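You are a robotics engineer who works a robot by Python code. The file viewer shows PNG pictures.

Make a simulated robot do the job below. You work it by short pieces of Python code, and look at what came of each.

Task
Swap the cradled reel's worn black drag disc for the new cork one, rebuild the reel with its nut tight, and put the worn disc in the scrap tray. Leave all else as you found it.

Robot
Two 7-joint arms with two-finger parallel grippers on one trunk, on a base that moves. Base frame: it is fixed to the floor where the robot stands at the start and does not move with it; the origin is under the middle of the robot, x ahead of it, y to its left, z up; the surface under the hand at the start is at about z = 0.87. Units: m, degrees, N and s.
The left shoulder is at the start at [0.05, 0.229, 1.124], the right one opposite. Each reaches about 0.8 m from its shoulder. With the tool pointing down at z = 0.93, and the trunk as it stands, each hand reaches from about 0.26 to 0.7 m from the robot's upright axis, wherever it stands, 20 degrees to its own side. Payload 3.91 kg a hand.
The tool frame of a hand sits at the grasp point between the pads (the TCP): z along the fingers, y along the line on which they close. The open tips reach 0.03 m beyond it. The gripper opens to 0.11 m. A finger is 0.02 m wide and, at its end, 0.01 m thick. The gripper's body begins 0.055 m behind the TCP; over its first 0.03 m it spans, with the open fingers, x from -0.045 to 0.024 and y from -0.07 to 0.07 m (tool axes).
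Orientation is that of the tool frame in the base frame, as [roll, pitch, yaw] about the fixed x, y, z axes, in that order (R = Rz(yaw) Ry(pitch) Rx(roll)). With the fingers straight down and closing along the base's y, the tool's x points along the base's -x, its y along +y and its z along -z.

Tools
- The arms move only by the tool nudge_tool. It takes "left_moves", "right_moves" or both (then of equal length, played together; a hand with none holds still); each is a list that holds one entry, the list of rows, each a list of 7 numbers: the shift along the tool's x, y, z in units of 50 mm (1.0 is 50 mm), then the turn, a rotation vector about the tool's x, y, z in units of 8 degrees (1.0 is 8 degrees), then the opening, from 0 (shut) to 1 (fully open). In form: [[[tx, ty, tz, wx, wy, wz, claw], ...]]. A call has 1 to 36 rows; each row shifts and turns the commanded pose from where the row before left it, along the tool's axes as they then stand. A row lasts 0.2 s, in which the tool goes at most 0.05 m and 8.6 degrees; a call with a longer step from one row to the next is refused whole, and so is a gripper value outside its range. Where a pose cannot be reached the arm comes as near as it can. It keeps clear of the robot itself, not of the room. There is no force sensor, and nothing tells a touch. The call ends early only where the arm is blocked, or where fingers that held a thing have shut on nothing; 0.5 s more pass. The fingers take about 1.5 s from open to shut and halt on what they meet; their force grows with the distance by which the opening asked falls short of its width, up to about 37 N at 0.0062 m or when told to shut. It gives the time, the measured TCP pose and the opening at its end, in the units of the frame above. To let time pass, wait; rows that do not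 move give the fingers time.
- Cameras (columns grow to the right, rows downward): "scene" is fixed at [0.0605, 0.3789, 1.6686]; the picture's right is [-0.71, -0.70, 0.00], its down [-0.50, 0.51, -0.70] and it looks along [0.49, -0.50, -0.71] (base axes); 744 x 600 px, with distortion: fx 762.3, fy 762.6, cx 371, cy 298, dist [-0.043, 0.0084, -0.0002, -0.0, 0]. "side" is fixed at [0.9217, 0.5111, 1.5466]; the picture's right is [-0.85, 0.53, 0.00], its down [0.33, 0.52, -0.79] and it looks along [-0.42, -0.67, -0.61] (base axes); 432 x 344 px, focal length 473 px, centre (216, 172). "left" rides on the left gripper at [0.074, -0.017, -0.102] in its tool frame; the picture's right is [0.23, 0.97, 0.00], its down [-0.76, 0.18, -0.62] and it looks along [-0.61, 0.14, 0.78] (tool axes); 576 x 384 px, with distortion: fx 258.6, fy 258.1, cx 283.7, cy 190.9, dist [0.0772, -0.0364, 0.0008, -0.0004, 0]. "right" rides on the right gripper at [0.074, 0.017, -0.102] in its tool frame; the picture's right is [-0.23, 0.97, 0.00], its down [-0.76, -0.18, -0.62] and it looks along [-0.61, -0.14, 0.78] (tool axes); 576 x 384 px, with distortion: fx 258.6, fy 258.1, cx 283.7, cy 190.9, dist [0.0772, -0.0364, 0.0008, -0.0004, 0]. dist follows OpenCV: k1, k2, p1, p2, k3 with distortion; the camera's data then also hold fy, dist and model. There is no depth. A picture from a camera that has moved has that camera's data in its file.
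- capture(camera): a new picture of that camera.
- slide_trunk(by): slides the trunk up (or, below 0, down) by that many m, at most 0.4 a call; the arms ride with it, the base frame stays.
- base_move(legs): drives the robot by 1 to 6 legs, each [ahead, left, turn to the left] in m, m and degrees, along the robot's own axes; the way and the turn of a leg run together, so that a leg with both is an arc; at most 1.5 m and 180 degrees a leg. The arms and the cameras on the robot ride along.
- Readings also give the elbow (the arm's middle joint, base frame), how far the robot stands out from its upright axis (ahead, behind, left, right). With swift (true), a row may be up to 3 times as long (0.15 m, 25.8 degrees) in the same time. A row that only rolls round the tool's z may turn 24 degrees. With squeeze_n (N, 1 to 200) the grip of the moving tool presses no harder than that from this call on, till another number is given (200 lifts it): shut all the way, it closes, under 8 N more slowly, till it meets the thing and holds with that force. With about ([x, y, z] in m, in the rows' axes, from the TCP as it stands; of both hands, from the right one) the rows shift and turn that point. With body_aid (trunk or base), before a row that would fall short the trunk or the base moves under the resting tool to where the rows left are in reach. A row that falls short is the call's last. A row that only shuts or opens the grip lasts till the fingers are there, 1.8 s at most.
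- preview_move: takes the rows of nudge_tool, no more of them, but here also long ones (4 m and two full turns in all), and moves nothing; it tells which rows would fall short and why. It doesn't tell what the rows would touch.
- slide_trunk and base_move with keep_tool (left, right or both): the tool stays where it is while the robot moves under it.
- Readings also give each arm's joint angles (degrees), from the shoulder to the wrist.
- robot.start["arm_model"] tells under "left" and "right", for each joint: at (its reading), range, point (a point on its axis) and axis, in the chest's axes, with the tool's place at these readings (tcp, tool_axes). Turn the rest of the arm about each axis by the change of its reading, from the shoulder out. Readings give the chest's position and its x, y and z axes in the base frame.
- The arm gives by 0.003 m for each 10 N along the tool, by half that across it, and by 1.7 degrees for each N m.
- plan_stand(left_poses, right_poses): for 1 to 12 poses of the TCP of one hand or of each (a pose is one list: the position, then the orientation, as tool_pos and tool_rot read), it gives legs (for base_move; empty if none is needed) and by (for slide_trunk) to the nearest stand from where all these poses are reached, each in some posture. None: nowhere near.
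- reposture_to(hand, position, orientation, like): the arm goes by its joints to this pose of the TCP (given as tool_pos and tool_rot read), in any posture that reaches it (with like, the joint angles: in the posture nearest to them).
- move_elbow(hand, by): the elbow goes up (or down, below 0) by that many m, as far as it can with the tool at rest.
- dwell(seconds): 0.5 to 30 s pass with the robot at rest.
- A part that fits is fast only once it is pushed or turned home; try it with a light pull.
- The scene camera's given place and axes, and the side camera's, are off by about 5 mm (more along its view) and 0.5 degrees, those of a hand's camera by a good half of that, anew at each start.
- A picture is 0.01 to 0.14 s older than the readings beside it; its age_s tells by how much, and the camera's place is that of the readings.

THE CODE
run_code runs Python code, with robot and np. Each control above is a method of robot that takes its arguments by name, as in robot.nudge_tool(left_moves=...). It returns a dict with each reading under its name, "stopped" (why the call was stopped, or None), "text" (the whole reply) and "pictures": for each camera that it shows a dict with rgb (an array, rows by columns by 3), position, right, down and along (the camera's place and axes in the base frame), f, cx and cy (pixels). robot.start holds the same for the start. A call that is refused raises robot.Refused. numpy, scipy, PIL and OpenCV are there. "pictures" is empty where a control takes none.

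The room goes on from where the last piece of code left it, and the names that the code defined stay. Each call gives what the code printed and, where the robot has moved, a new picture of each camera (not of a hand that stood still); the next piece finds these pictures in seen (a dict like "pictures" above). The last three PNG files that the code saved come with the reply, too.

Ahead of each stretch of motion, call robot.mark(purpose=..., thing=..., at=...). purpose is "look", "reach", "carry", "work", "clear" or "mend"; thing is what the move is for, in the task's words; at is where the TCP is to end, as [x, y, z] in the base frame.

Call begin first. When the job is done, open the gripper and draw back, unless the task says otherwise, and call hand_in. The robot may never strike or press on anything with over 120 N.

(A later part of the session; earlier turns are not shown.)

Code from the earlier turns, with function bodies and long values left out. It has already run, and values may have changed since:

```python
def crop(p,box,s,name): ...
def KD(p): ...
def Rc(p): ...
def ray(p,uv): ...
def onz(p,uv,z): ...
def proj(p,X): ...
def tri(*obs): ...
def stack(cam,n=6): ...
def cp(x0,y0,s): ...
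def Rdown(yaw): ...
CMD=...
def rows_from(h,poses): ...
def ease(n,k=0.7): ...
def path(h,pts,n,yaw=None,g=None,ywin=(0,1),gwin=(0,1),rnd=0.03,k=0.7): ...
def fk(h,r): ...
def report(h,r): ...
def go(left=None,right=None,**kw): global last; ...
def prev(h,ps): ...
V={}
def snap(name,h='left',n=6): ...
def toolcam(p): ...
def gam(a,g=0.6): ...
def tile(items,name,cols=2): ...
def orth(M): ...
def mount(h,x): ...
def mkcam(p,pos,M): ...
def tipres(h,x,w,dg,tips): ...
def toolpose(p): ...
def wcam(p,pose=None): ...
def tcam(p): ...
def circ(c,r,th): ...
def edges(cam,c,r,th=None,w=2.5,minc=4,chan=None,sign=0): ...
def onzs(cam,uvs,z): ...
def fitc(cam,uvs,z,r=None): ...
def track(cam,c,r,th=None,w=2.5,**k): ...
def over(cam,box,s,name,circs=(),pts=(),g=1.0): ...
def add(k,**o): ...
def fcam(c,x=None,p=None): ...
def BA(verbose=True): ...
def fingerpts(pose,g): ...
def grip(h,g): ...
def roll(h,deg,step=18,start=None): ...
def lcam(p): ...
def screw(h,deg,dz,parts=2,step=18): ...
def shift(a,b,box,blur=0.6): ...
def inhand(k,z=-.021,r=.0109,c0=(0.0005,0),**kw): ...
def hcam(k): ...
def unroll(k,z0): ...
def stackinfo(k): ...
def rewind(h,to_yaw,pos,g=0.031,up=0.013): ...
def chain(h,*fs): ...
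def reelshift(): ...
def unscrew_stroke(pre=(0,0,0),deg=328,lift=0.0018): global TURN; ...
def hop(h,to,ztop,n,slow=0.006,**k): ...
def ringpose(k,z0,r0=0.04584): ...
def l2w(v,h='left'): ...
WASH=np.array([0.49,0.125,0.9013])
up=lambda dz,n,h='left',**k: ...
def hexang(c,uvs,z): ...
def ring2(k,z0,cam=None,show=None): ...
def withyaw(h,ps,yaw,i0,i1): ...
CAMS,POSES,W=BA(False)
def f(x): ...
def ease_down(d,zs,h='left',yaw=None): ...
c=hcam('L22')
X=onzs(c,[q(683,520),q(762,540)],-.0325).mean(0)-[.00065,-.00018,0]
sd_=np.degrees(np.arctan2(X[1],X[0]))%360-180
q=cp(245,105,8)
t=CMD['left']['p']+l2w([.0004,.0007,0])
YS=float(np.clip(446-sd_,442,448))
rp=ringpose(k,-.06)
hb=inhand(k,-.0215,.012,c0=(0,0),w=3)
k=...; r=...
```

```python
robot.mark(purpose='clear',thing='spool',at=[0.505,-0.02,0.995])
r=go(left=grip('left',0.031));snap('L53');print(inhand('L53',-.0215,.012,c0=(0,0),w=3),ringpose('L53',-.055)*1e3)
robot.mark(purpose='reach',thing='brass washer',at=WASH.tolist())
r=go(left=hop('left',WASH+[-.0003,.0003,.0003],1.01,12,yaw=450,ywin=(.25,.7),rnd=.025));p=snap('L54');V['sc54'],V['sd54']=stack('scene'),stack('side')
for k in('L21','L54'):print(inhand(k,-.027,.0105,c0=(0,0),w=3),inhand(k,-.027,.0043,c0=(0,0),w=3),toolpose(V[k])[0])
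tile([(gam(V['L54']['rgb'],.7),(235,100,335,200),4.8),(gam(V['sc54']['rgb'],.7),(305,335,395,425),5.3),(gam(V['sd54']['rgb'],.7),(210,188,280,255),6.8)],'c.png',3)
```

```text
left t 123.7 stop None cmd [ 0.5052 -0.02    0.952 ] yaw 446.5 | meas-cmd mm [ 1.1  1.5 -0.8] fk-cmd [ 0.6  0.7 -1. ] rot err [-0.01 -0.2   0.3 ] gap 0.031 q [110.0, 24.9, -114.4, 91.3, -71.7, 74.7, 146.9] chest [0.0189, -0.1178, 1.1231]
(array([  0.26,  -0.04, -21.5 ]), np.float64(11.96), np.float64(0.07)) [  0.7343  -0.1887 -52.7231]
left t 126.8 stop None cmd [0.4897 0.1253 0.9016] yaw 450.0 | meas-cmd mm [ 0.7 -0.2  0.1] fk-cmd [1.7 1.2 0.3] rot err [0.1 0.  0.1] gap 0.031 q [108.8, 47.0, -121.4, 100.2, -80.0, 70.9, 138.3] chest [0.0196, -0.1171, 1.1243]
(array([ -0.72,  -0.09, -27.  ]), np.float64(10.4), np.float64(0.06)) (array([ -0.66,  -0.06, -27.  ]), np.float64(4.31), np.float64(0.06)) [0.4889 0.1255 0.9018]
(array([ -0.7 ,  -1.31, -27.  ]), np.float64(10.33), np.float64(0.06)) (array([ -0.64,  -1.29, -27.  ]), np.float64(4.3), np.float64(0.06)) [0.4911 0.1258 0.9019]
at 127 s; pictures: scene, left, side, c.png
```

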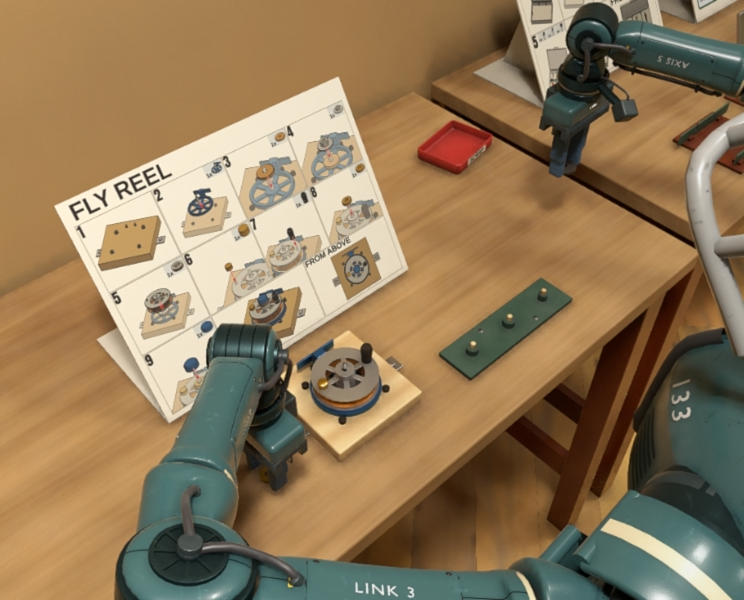

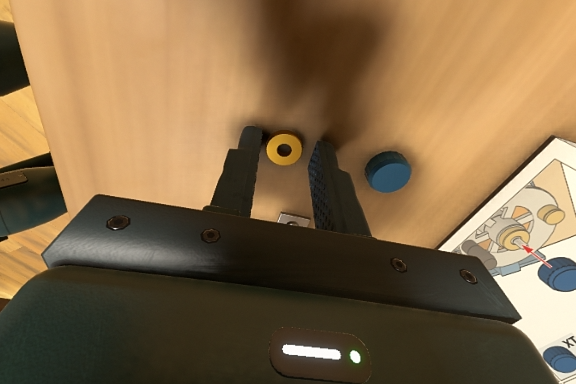

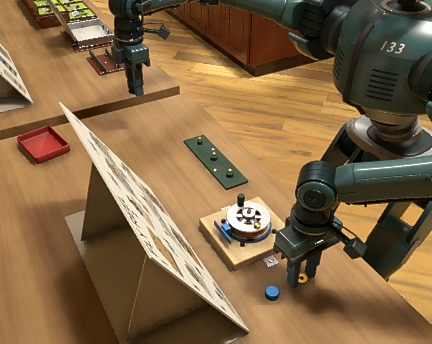

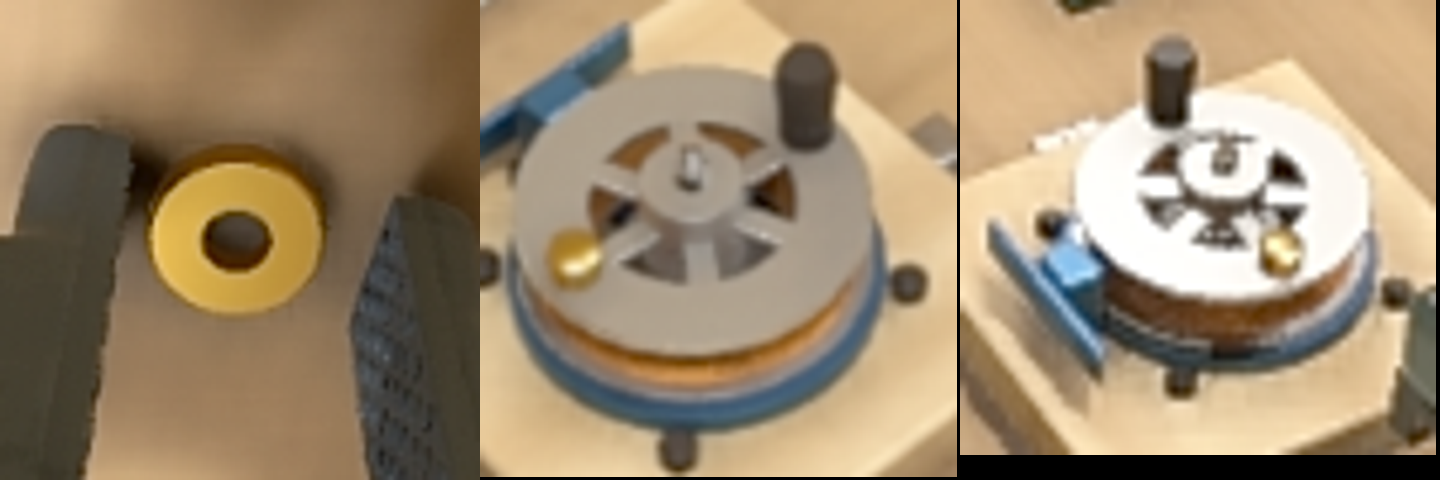

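```python
t=CMD['left']['p']+l2w([0,-.0008,-.0002])
r=go(left=chain('left',lambda:path('left',[t],1,g=.028),lambda:grip('left',0)));snap('L55');print(inhand('L55',-.027,.0105,c0=(0,0),w=3))
if 0.019<r['left_finger_gap']<0.022:
    robot.mark(purpose='carry',thing='brass washer',at=[0.506,-0.020,0.962])
    r=go(left=chain('left',up(.008,1),lambda:hop('left',[0.5051,-0.0208,0.980],1.01,10,slow=.004,rnd=.025)));p=snap('L56')
    for k,z in(('L19',-.064),('L56',-.082)):print(inhand(k,-.027,.0105,c0=(0,0),w=2),inhand(k,-.027,.0043,c0=(-.0005,0),w=1.5),ringpose(k,z)*1e3,toolpose(V[k])[0])
    crop(gam(p['rgb'],.8),(235,85,335,195),8,'a.png')
```

```text
left t 127.6 stop None cmd [0.4889 0.1253 0.9014] yaw 450.0 | meas-cmd mm [1.4 0.5 1. ] fk-cmd [1.4 1.  0.4] rot err [0.1 0.  0.1] gap 0.0206 q [108.8, 47.1, -121.4, 100.4, -80.0, 70.9, 138.3] chest [0.0195, -0.1171, 1.1243]
(array([ -0.3 ,  -0.07, -27.  ]), np.float64(10.4), np.float64(0.07))
left t 130.6 stop None cmd [ 0.5051 -0.0208  0.98  ] yaw 450.0 | meas-cmd mm [1.2 1.  1.7] fk-cmd [2.7 2.3 1.5] rot err [0.1 0.  0.1] gap 0.0206 q [112.4, 25.1, -112.7, 90.4, -69.5, 77.8, 149.3] chest [0.0195, -0.117, 1.1248]
(array([ -0.63,  -0.17, -27.  ]), np.float64(10.5), np.float64(0.09)) (array([ -0.72,  -0.16, -27.  ]), np.float64(4.31), np.float64(0.12)) [ -0.1166  -0.1595 -62.9992] [ 0.5065 -0.0214  0.9626]
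(array([ -0.4 ,  -0.24, -27.  ]), np.float64(10.65), np.float64(0.16)) (array([ -0.26,  -0.05, -27.  ]), np.float64(4.32), np.float64(0.07)) [  0.7546  -0.5079 -81.3511] [ 0.5068 -0.0196  0.9813]
at 131 s; pictures: scene, left, side, a.png
```

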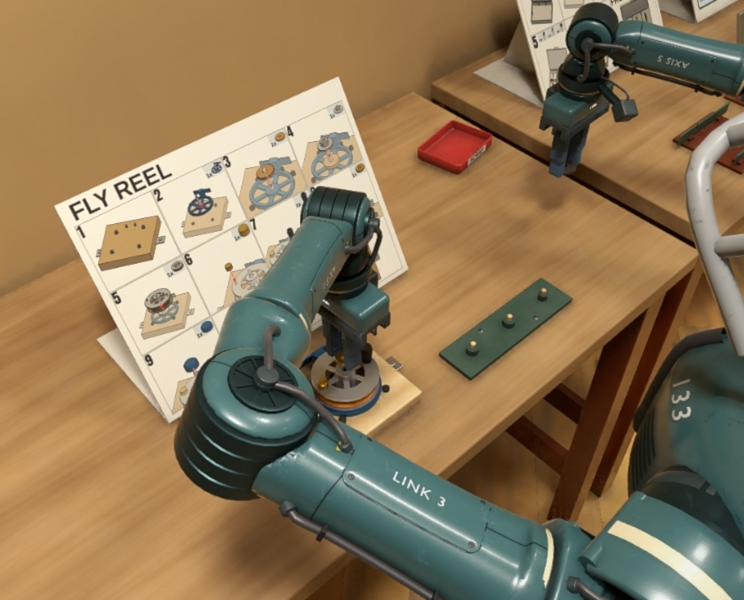

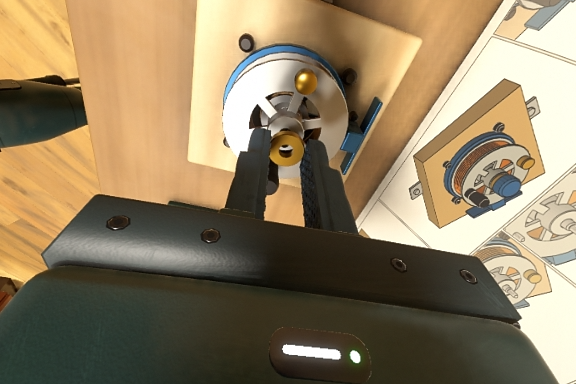

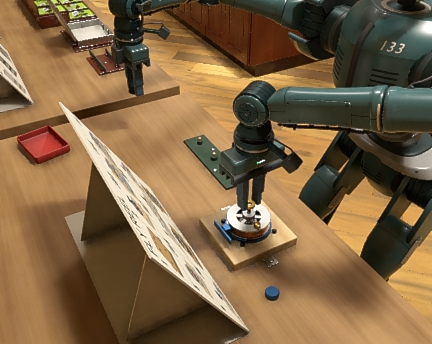

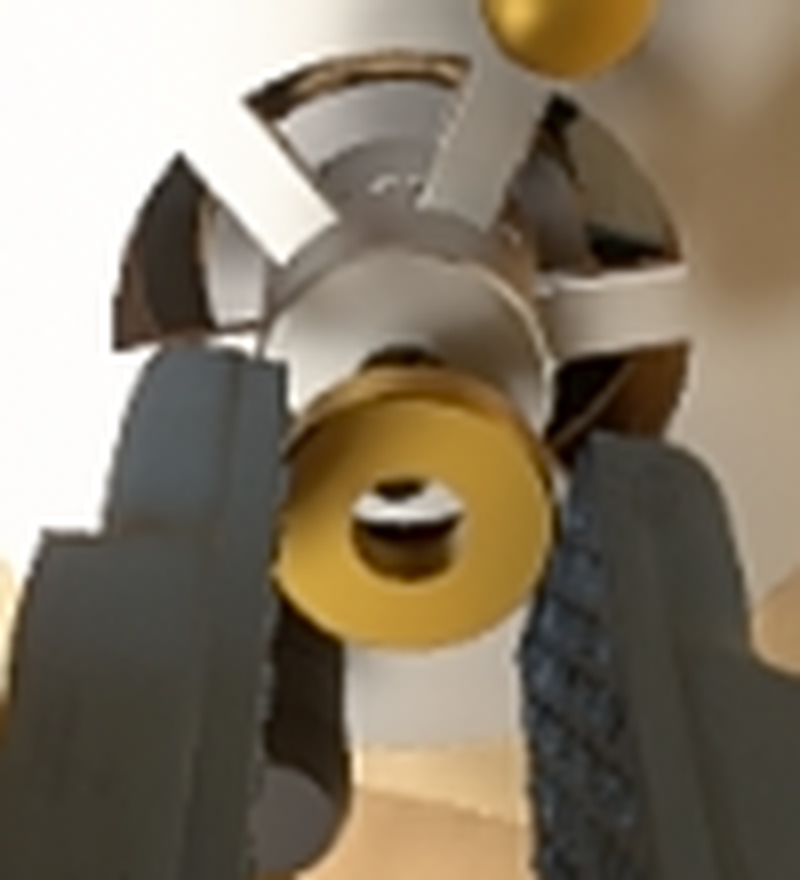

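```python
r=go(left=ease_down((.0003,-.0004),(.002,.0055,.009,.012)));snap('L57');k='L57'
rp=ringpose(k,-.07);print(inhand(k,-.027,.0105,c0=(0,0),w=2),rp*1e3,toolpose(V[k])[0])
e=rp[:2]-[.00035,-.00005]
if np.linalg.norm(e)<.0016:
    r=go(left=ease_down(e*.7,(.001,.0025,.004,.0055,.0068)));snap('L58');k='L58'
    print(inhand(k,-.027,.0105,c0=(0,0),w=2),ringpose(k,-.064)*1e3,toolpose(V[k])[0])
tile([(gam(V[j]['rgb'],.8),(245,105,325,190),6) for j in('L19','L57',k)],'c.png',3)
```

```text
left t 131.9 stop None cmd [ 0.5047 -0.0211  0.968 ] yaw 450.0 | meas-cmd mm [-0.6  1.5  2.7] fk-cmd [0.2 2.7 1.1] rot err [0.1 0.  0.1] gap 0.0206 q [111.4, 25.3, -113.3, 91.4, -70.5, 76.5, 150.1] chest [0.0195, -0.1171, 1.1248]
(array([ -0.27,  -0.14, -27.  ]), np.float64(10.48), np.float64(0.13)) [  0.8593   1.7602 -70.576 ] [ 0.5043 -0.0195  0.9702]
at 132 s; pictures: scene, left, side, c.png
```

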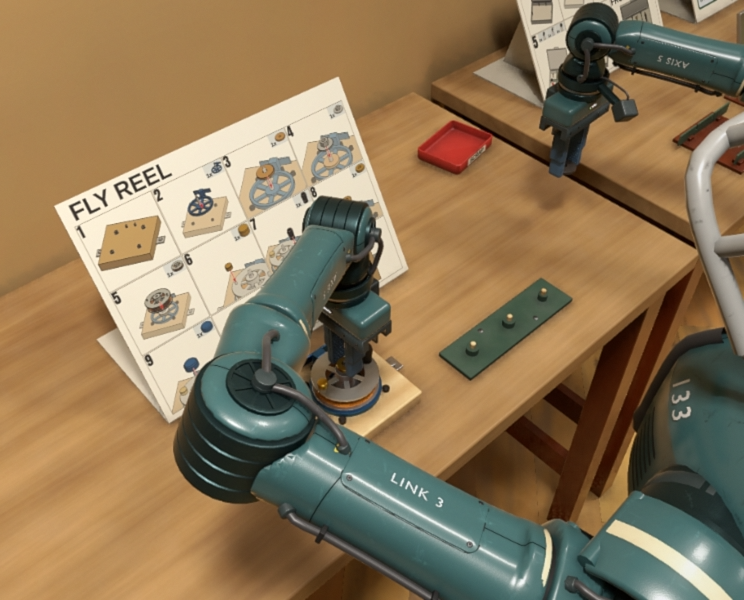

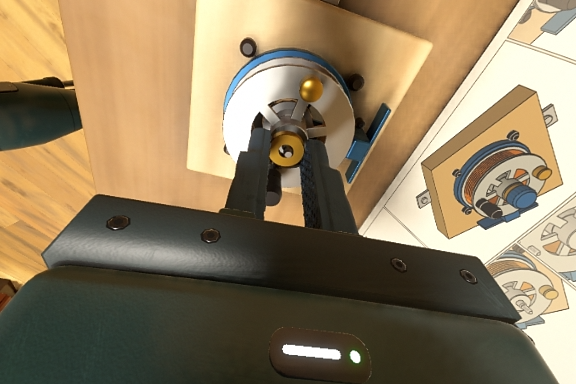

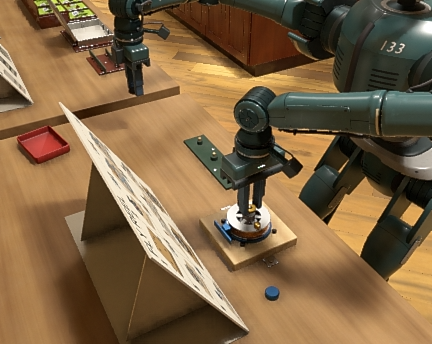

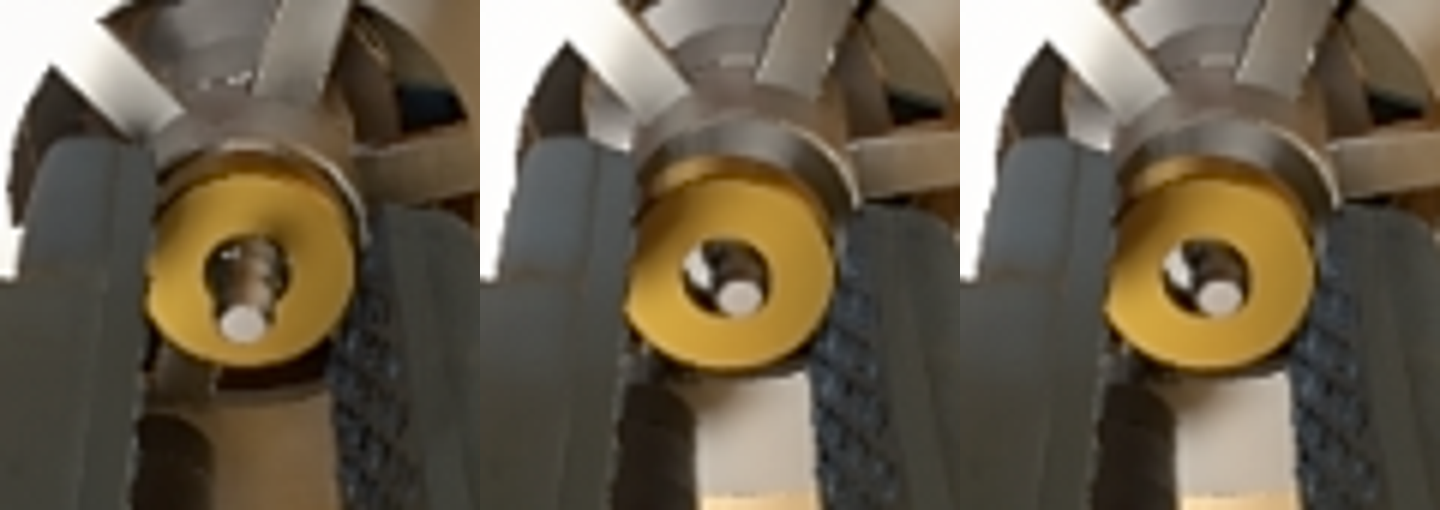

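```python
r=go(left=ease_down((.0004,.0014),(.0005,.002,.004,.0055,.007,.0082)));snap('L58');k='L58'
print(inhand(k,-.027,.0105,c0=(0,0),w=2),ringpose(k,-.064)*1e3,toolpose(V[k])[0])
tile([(gam(V[j]['rgb'],.8),(245,105,325,190),6) for j in('L19','L57',k)],'c.png',3)
```

```text
left t 133.2 stop None cmd [ 0.5061 -0.0215  0.9598] yaw 450.0 | meas-cmd mm [1.2 1.2 2.4] fk-cmd [0.6 0.7 2.6] rot err [-0.  -0.   0.1] gap 0.0206 q [110.5, 25.0, -113.6, 90.7, -71.0, 75.9, 149.7] chest [0.0182, -0.1195, 1.1252]
(array([ -0.23,  -0.02, -27.  ]), np.float64(10.47), np.float64(0.06)) [  0.1121  -0.2803 -62.832 ] [ 0.5069 -0.0203  0.9622]
at 133 s; pictures: scene, left, side, c.png
```

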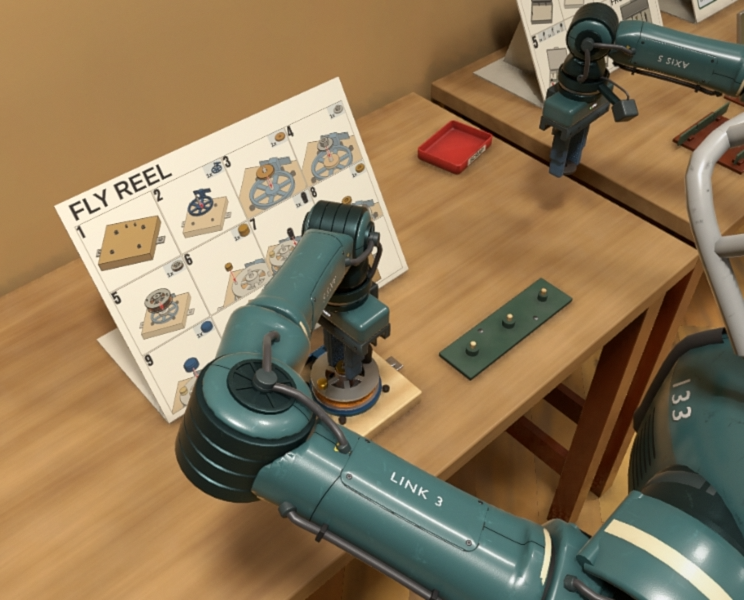

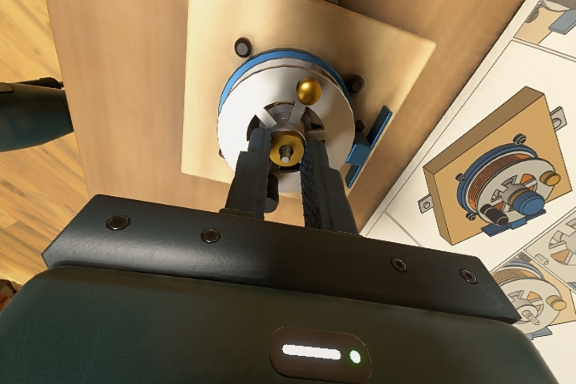

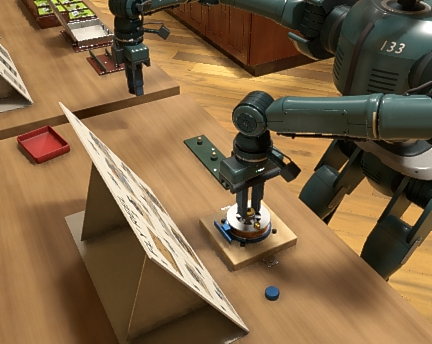

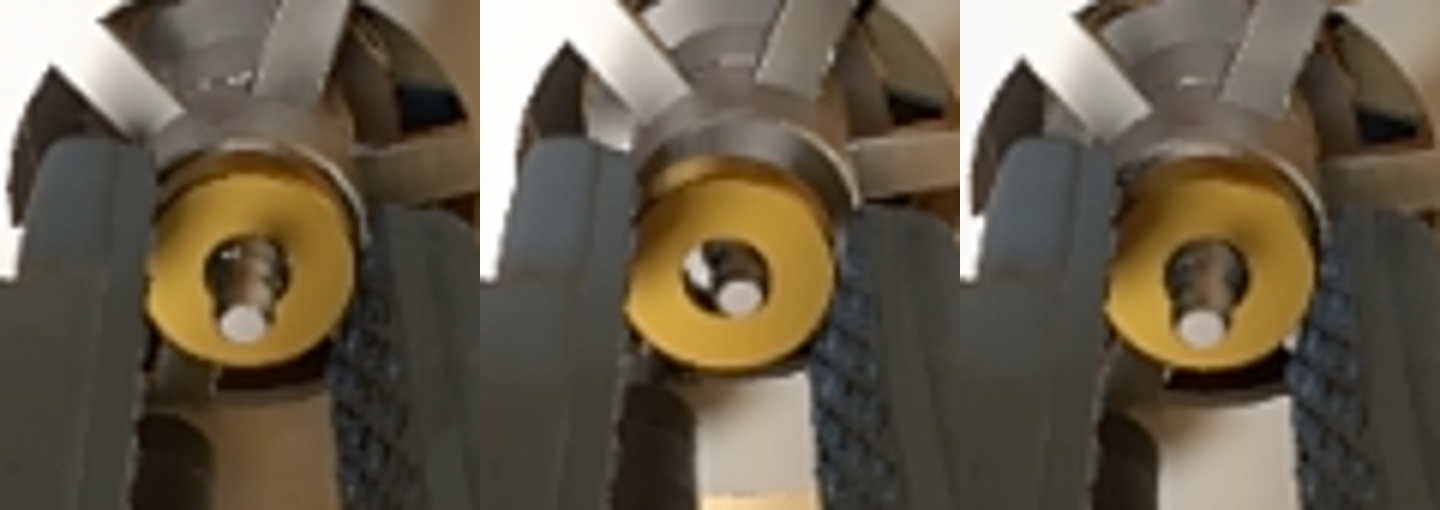

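```python
robot.mark(purpose='clear',thing='brass washer',at=[0.506,-0.02,0.995])
c=CMD['left'];r=go(left=[(c['p']+[0,0,.001],c['R'],0.031)]*2);snap('L59');print(inhand('L59',-.027,.0105,c0=(0,0),w=2),ringpose('L59',-.064)*1e3)
robot.mark(purpose='reach',thing='reel nut',at=[0.5565,0.1246,0.903])
r=go(left=hop('left',[0.5557,0.1236,0.902],1.005,11,yaw=466,g=.033,ywin=(.25,.7),rnd=.025));p=snap('L60');V['sc60'],V['sd60']=stack('scene'),stack('side')
for k in('L17','L60'):print(inhand(k,w=3),toolpose(V[k])[0])
tile([(gam(V['L60']['rgb'],.7),(235,100,335,200),4.8),(gam(V['sc60']['rgb'],.7),(305,335,395,425),5.3),(gam(V['sc16']['rgb'],.7),(305,335,395,425),5.3)],'c.png',3)
snap('R6','right');print(inhand('R6',-.0265,.018,w=2.5,c0=(0,0)))
```

```text
left t 134.0 stop None cmd [ 0.5061 -0.0215  0.9608] yaw 450.0 | meas-cmd mm [0.9 1.6 0.3] fk-cmd [0.9 0.6 1. ] rot err [-0.  -0.   0.1] gap 0.0308 q [110.5, 25.0, -113.6, 90.8, -71.1, 75.8, 149.8] chest [0.0187, -0.1193, 1.1251]
(array([  0.4,   0.2, -27. ]), np.float64(10.65), np.float64(0.12)) [  0.1047  -0.2144 -61.5449]
left t 136.9 stop None cmd [0.5557 0.1236 0.902 ] yaw 466.0 | meas-cmd mm [2.  2.  1.1] fk-cmd [1.6 1.1 1. ] rot err [-0.06  0.19 -0.  ] gap 0.0333 q [105.6, 37.8, -120.7, 81.4, -73.8, 71.7, 143.9] chest [0.0191, -0.1182, 1.1233]
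(array([  0.85,  -0.01, -21.  ]), np.float64(10.93), np.float64(0.06)) [0.5563 0.1254 0.9018]
(array([ -1.91,  -1.02, -21.  ]), np.float64(10.72), np.float64(0.07)) [0.5569 0.1248 0.9033]
(array([ -0.02,  -0.09, -26.5 ]), np.float64(18.34), np.float64(0.21))
at 137 s; pictures: scene, left, side, c.png
```

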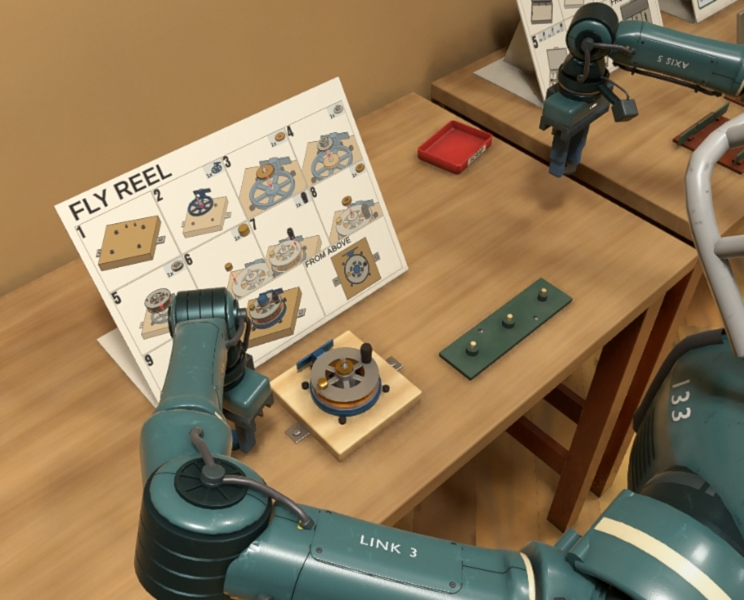

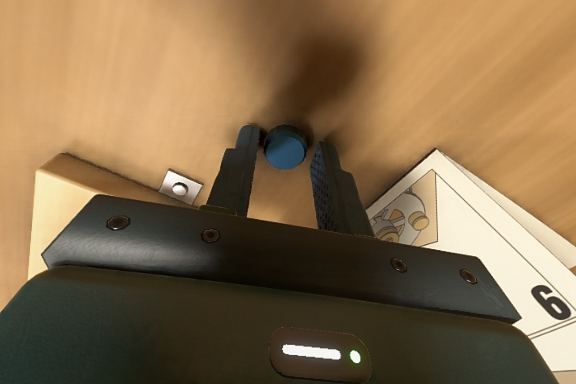

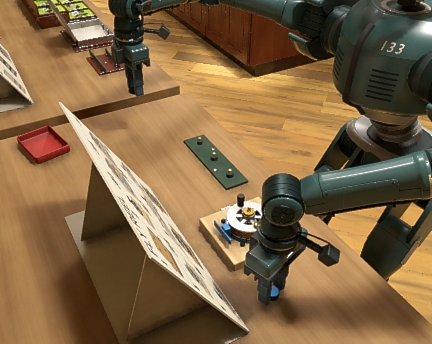

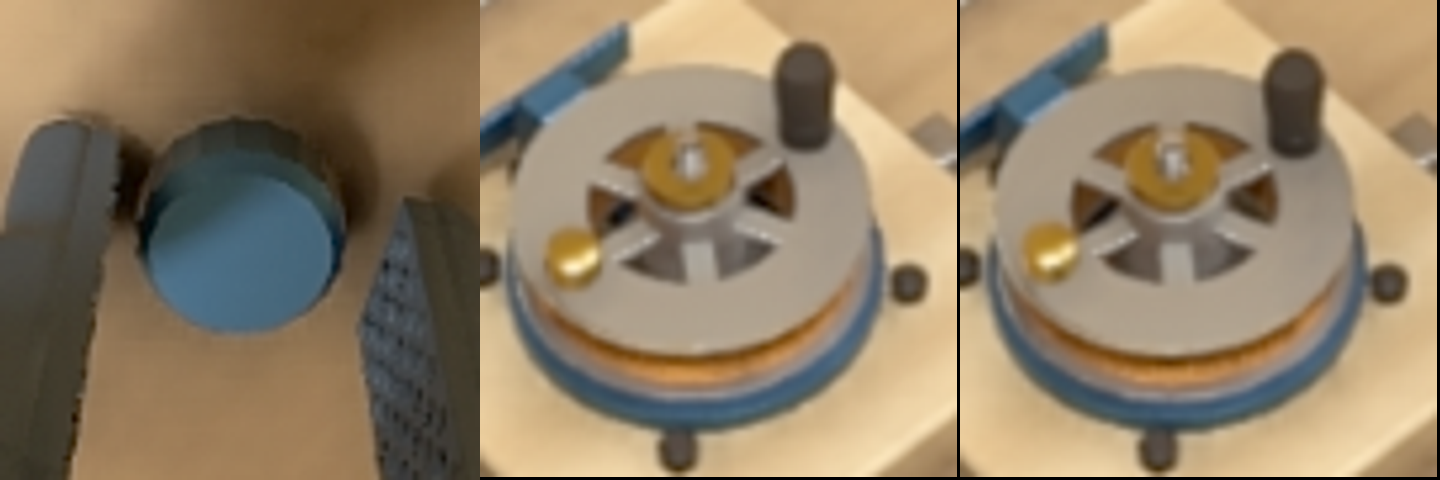

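```python
t=CMD['left']['p']+l2w([-.0008,-.0007,-.0013])
r=go(left=chain('left',lambda:path('left',[t],2,g=.030),lambda:grip('left',0)));snap('L61');print(inhand('L61',w=3),toolpose(V['L61'])[0])
if 0.023<r['left_finger_gap']<0.0255:
    robot.mark(purpose='carry',thing='reel nut',at=[0.506,-0.020,0.971])
    r=go(left=chain('left',up(.008,1),lambda:hop('left',[0.5053,-0.0210,0.9795],1.01,10,slow=.004,rnd=.025)));p=snap('L62')
    for k,z in(('L14',-.075),('L15',-.078),('L62',-.082)):print(inhand(k,w=3),ringpose(k,z)*1e3,toolpose(V[k])[0])
    tile([(gam(V[j]['rgb'],.8),(240,90,330,190),7) for j in('L15','L62')],'c.png',2)
```

```text
left t 138.0 stop None cmd [0.5548 0.1242 0.9007] yaw 466.0 | meas-cmd mm [-0.7  0.3 -0.2] fk-cmd [-0.2  0.5  0.4] rot err [-0.03  0.1   0.1 ] gap 0.0246 q [105.6, 38.1, -120.9, 82.1, -74.0, 71.4, 144.4] chest [0.019, -0.1183, 1.1233]
(array([  0.19,   0.04, -21.  ]), np.float64(10.92), np.float64(0.06)) [0.5542 0.1243 0.9012]
left t 140.9 stop None cmd [ 0.5053 -0.021   0.9795] yaw 466.0 | meas-cmd mm [-0.2  0.7 -0.1] fk-cmd [-0.1  0.1  0.3] rot err [-0.06  0.19  0.1 ] gap 0.0246 q [113.7, 24.5, -114.9, 90.7, -67.9, 76.2, 165.0] chest [0.0188, -0.1186, 1.1255]
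(array([  0.87,   0.1 , -21.  ]), np.float64(10.88), np.float64(0.06)) [  0.3954   0.0115 -74.9044] [ 0.506  -0.0201  0.9742]
(array([  0.88,   0.09, -21.  ]), np.float64(10.89), np.float64(0.06)) [  0.6517   0.181  -77.6719] [ 0.5057 -0.0196  0.9775]
(array([  0.19,   0.03, -21.  ]), np.float64(10.92), np.float64(0.05)) [  0.1724   1.3752 -80.8247] [ 0.5053 -0.0206  0.9792]
at 141 s; pictures: scene, left, side, c.png
```

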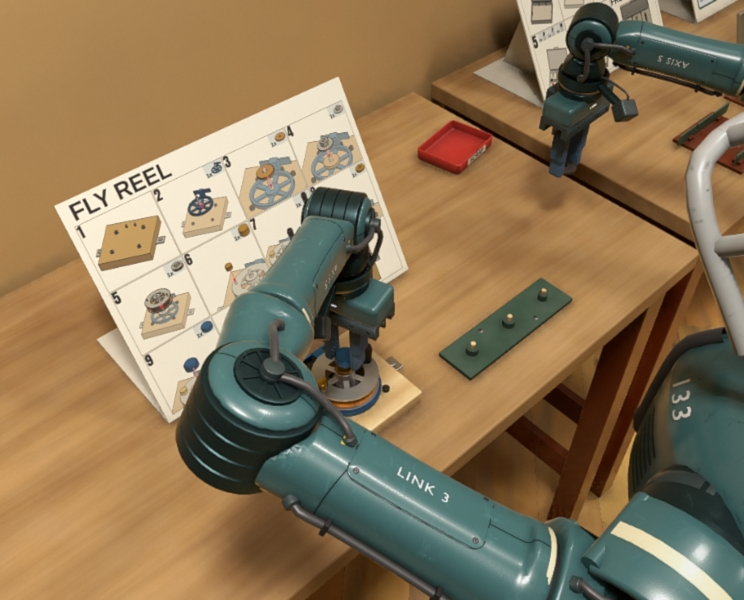

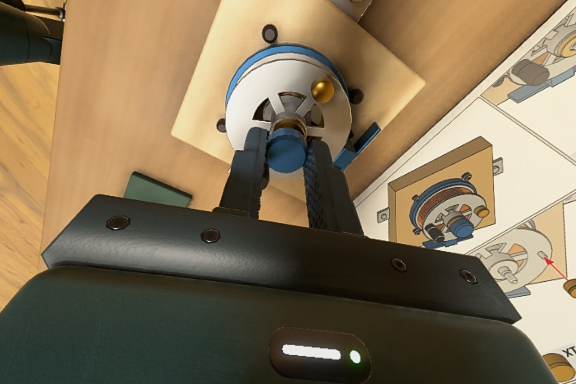

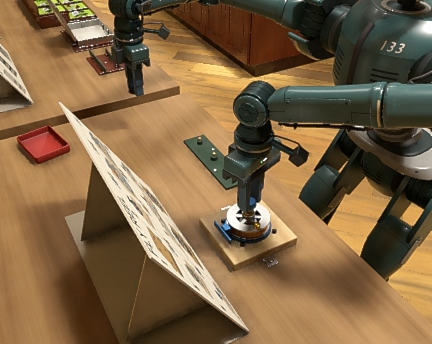

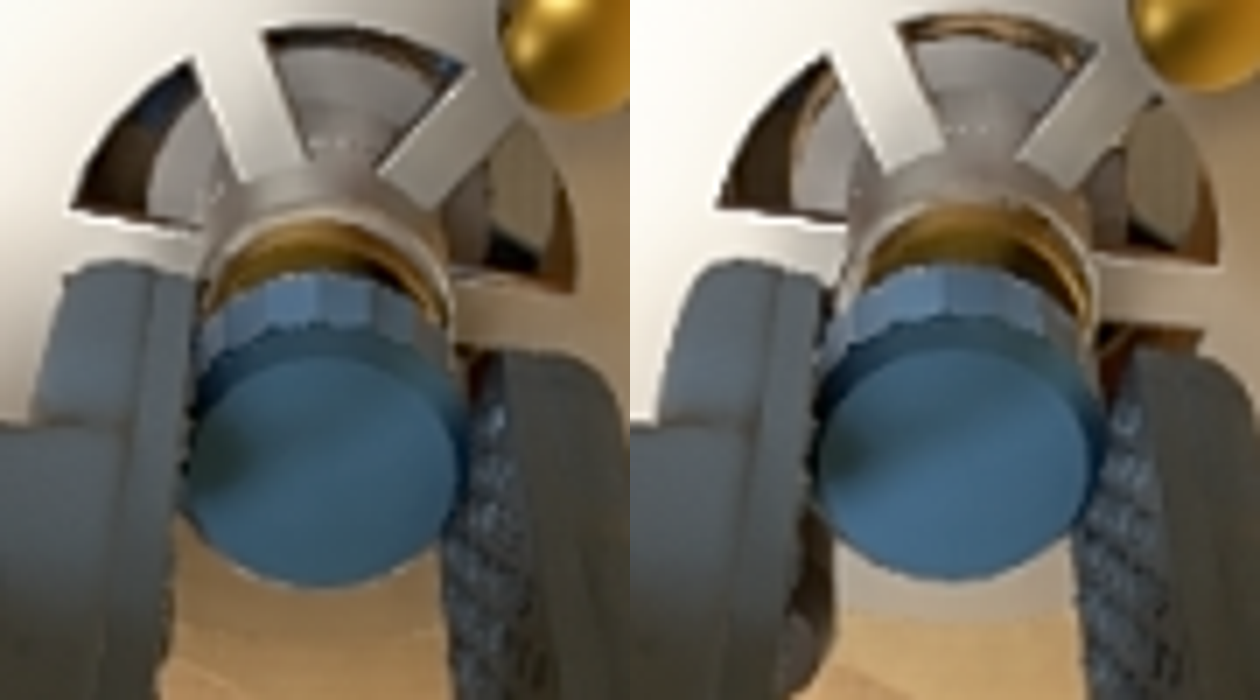

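```python
r=go(left=ease_down((-.0001,.0011),(.0008,.0016)));snap('L63');k='L63'
rp=ringpose(k,-.079);print(inhand(k,w=2),rp*1e3,toolpose(V[k])[0])
e=rp[:2]-[.0003,.00005]
if np.linalg.norm(e)<.0008:
    r=go(left=ease_down(e*.5,(.0012,.0026,.004,.0052)));snap('L64');k='L64'
    print(inhand(k,w=2),ringpose(k,-.074)*1e3,toolpose(V[k])[0])
tile([(gam(V[j]['rgb'],.8),(240,90,330,190),7) for j in('L14',k)],'c.png',2)
```

```text
left t 141.5 stop None cmd [ 0.5063 -0.0206  0.9779] yaw 466.0 | meas-cmd mm [ 1.2  0.5 -0.2] fk-cmd [-0.3  0.5  1. ] rot err [-0.06  0.19  0.1 ] gap 0.0246 q [113.6, 24.5, -115.0, 90.5, -67.9, 76.2, 164.8] chest [0.0188, -0.1187, 1.1255]
(array([  0.18,   0.02, -21.  ]), np.float64(10.92), np.float64(0.06)) [  0.5733   0.4446 -80.2161] [ 0.5065 -0.0202  0.9783]
left t 142.6 stop None cmd [ 0.5066 -0.0207  0.9727] yaw 466.0 | meas-cmd mm [ 0.4  0.9 -0.8] fk-cmd [ 0.2 -0.3  0.6] rot err [-0.06  0.19  0.1 ] gap 0.0246 q [113.0, 24.3, -115.2, 90.4, -68.3, 75.6, 164.9] chest [0.0188, -0.1185, 1.1254]
(array([  0.18,   0.05, -21.  ]), np.float64(10.9), np.float64(0.06)) [ -0.0183   0.1825 -73.705 ] [ 0.507  -0.0203  0.9726]
at 143 s; pictures: scene, left, side, c.png
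```

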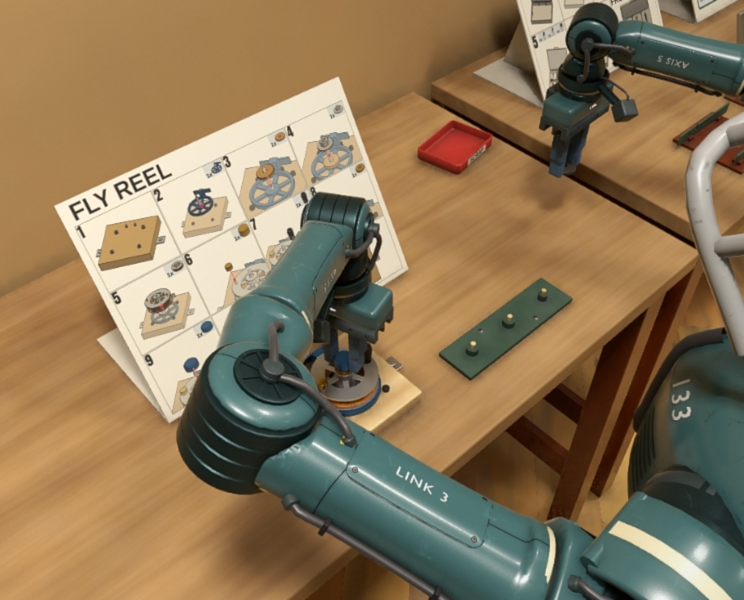

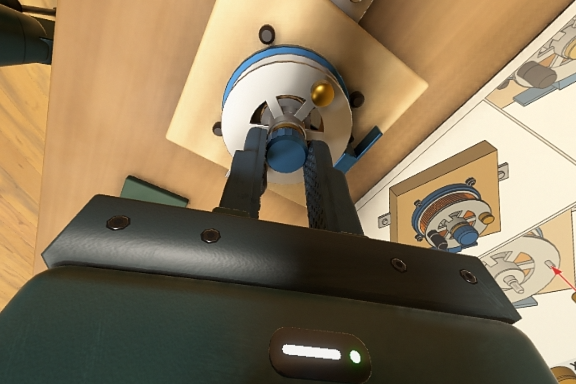

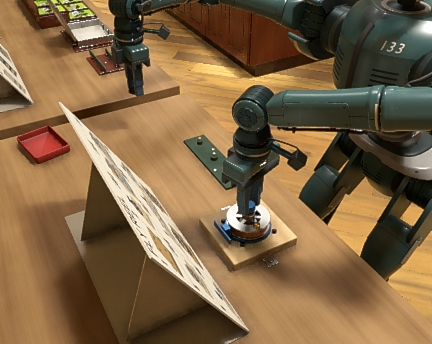

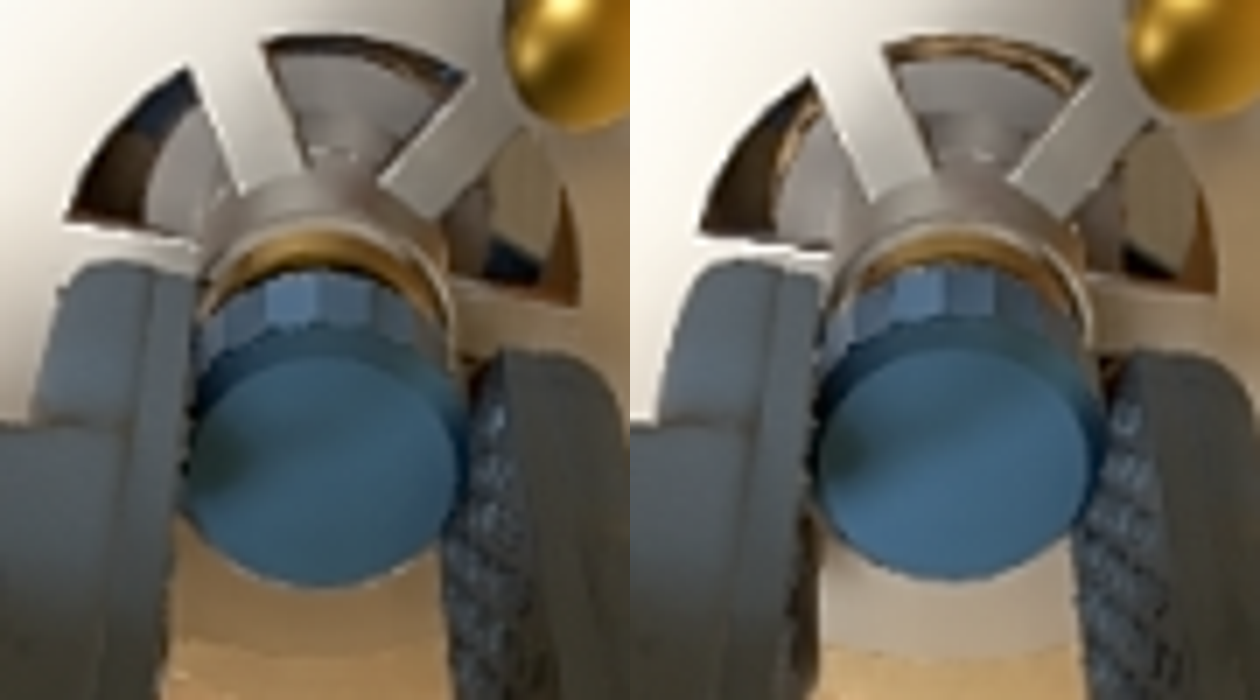

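```python
robot.mark(purpose='work',thing='reel nut',at=[0.5066,-0.0205,0.968])
r=go(left=chain('left',lambda:ease_down((0,0),(.0016,.003)),lambda:screw('left',-328,-.0009,2,19)));snap('L65');TIGHT=328
k='L65';stackinfo(k);print(ringpose(k,-.072)*1e3,toolpose(V[k])[0]);reelshift()
for j in('L3','L11','L13'):stackinfo(j)
tile([(gam(V[j]['rgb'],.8),(240,90,330,190),5.2) for j in('L3','L11',k)]+[(gam(V[j]['rgb'],.7),(328,346,364,388),12.4) for j in('sc3','sc11','sc')],'c.png',3)
```

```text
left t 147.6 stop None cmd [ 0.5066 -0.0207  0.9688] yaw 138.0 | meas-cmd mm [0.3 0.9 1.9] fk-cmd [-0.3  1.8  0.1] rot err [0.14 0.01 0.1 ] gap 0.0246 q [97.9, 27.9, -94.5, 90.4, -83.0, 89.4, -159.4] chest [0.0178, -0.1178, 1.1233]
L65 nut (array([  0.15,   0.05, -21.  ]), np.float64(10.91)) spool (array([  0.13,   0.23, -48.  ]), np.float64(41.93)) ring (array([ -0.21,  -0.07, -71.  ]), np.float64(45.29))
[  0.6486   0.1382 -72.7678] [ 0.5071 -0.0196  0.9699]
   scene window (array([-0.75, -0.73]), 0.97)
   scene rim (array([-0.54, -0.56]), 0.96)
   side foot (array([-0.56, -0.17]), 0.94)
L3 nut (array([  1.01,   0.18, -21.  ]), np.float64(10.89)) spool (array([  1.43,   0.46, -48.  ]), np.float64(42.4)) ring (array([  1.56,   0.42, -71.  ]), np.float64(45.91))
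L11 nut (array([  0.96,   0.65, -21.  ]), np.float64(11.04)) spool (array([  0.55,   0.5 , -48.  ]), np.float64(42.59)) ring (array([  0.53,   0.47, -71.  ]), np.float64(46.01))
L13 nut (array([  1.99,   0.86, -21.  ]), np.float64(10.95)) spool (array([  0.64,   0.59, -48.  ]), np.float64(41.92)) ring (array([  1.19,   0.56, -71.  ]), np.float64(45.19))
at 148 s; pictures: scene, left, side, c.png
```

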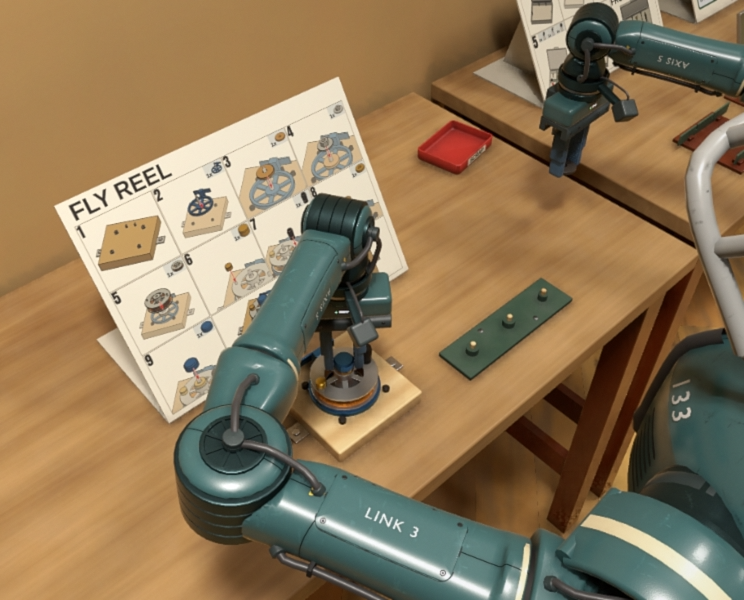

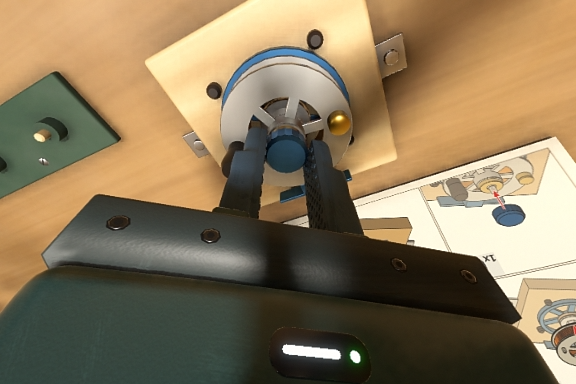

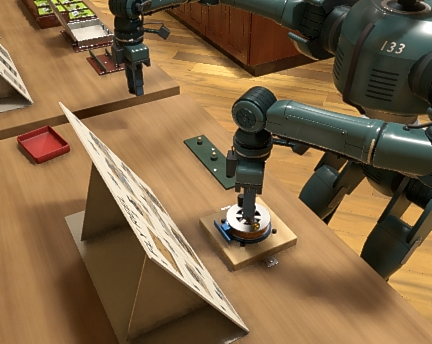

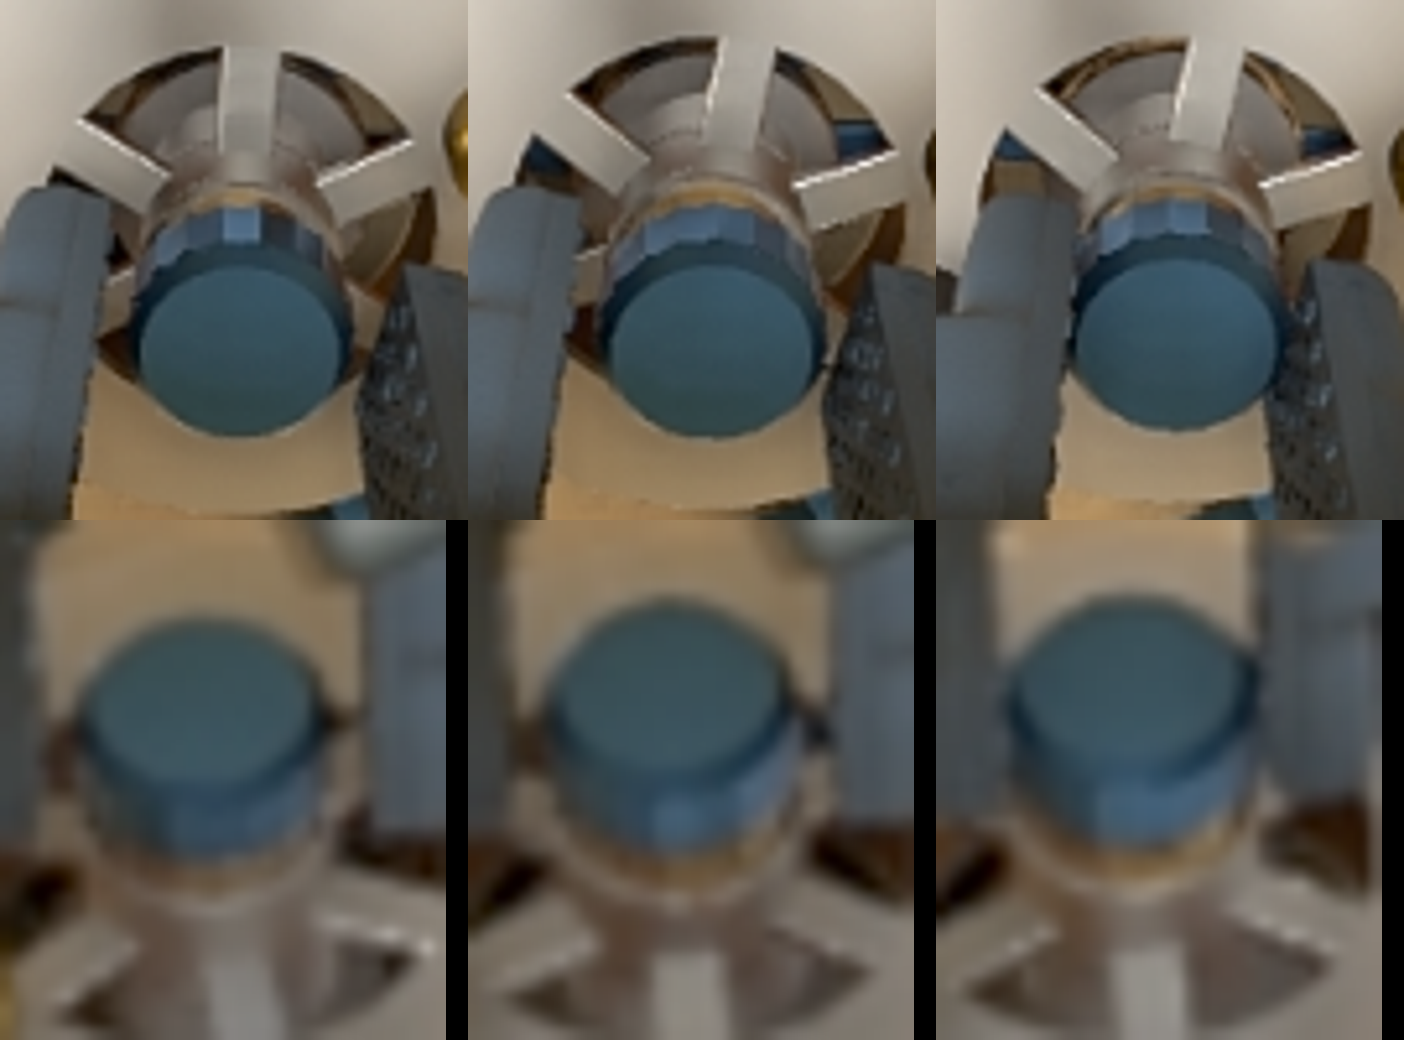

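```python
r=go(left=rewind('left',466,[0.5063,-0.0204,0.9695],up=.012));snap('L66');k='L66';stackinfo(k);print(ringpose(k,-.072)*1e3,toolpose(V[k])[0]);reelshift()
def nutinfo(k):
    c=hcam(k);b=track(c,np.array([.0003,0,-.021]),.0109,w=3,minc=2);o=c['position'];n=o+(b[0]-o)*.01090/b[1]
    rp=ringpose(k,0.898-toolpose(V[k])[0][2]);d=b[0]-o;u=d[:2]/np.linalg.norm(d[:2]);s=((rp-o)[:2]@u)/(d[:2]@u);m=o+s*d
    print(k,'nut by size',(n*1e3).round(2),'nut on ring axis',(m*1e3).round(2),'height over ring',round((m[2]-rp[2])*1e3,2),'ring',(rp*1e3).round(2));return n,rp
for j in('L3','L4','L7','L11','L13','L65','L10','L64','L66'):nutinfo(j)
```

```text
left t 152.4 stop None cmd [ 0.5063 -0.0204  0.9695] yaw 466.0 | meas-cmd mm [0.6 0.1 1.2] fk-cmd [ 0.4  0.5 -0.5] rot err [ 0.08 -0.29  0.1 ] gap 0.0307 q [114.3, 23.7, -117.4, 90.6, -67.3, 73.9, 164.6] chest [0.018, -0.1181, 1.1231]
L66 nut (array([ -1.2 ,  -0.93, -21.  ]), np.float64(10.9)) spool (array([ -1.46,  -0.48, -48.  ]), np.float64(42.03)) ring (array([ -1.17,  -1.03, -71.  ]), np.float64(45.66))
[ -0.8828  -0.9702 -71.5209] [ 0.5072 -0.0203  0.9702]
   scene window (array([-0.94, -0.62]), 0.93)
   scene rim (array([-0.06, -0.91]), 0.87)
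   side foot (array([-0.56, -0.13]), 0.94)
L3 nut by size [  1.11   0.21 -21.16] nut on ring axis [  1.43   0.29 -21.71] height over ring 48.72 ring [  1.42   0.35 -70.43]
L4 nut by size [  1.17   0.11 -20.46] nut on ring axis [  1.43   0.18 -20.89] height over ring 48.72 ring [  1.41   0.23 -69.61]
L7 nut by size [ -0.41  -0.66 -21.84] nut on ring axis [ -0.21  -0.61 -22.18] height over ring 49.73 ring [ -0.24  -0.49 -71.91]
L11 nut by size [  0.01   0.41 -19.37] nut on ring axis [  0.26   0.47 -19.79] height over ring 50.74 ring [  0.27   0.41 -70.53]
L13 nut by size [  1.67   0.77 -20.46] nut on ring axis [  2.21   0.91 -21.38] height over ring 51.93 ring [  2.23   0.84 -73.31]
L65 nut by size [  0.05   0.02 -20.82] nut on ring axis [  0.63   0.17 -21.82] height over ring 50.88 ring [  0.64   0.13 -72.7 ]
L10 nut by size [ -0.74  -0.01 -21.32] nut on ring axis [ -0.17   0.13 -22.3 ] height over ring 49.33 ring [ -0.21   0.27 -71.64]
L64 nut by size [  0.21   0.06 -21.06] nut on ring axis [  0.02   0.01 -20.74] height over ring 52.91 ring [ -0.02   0.18 -73.65]
L66 nut by size [ -1.23  -0.94 -20.94] nut on ring axis [ -0.9   -0.86 -21.51] height over ring 50.06 ring [ -0.87  -0.97 -71.57]
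at 152 s; pictures: scene, left, side
```

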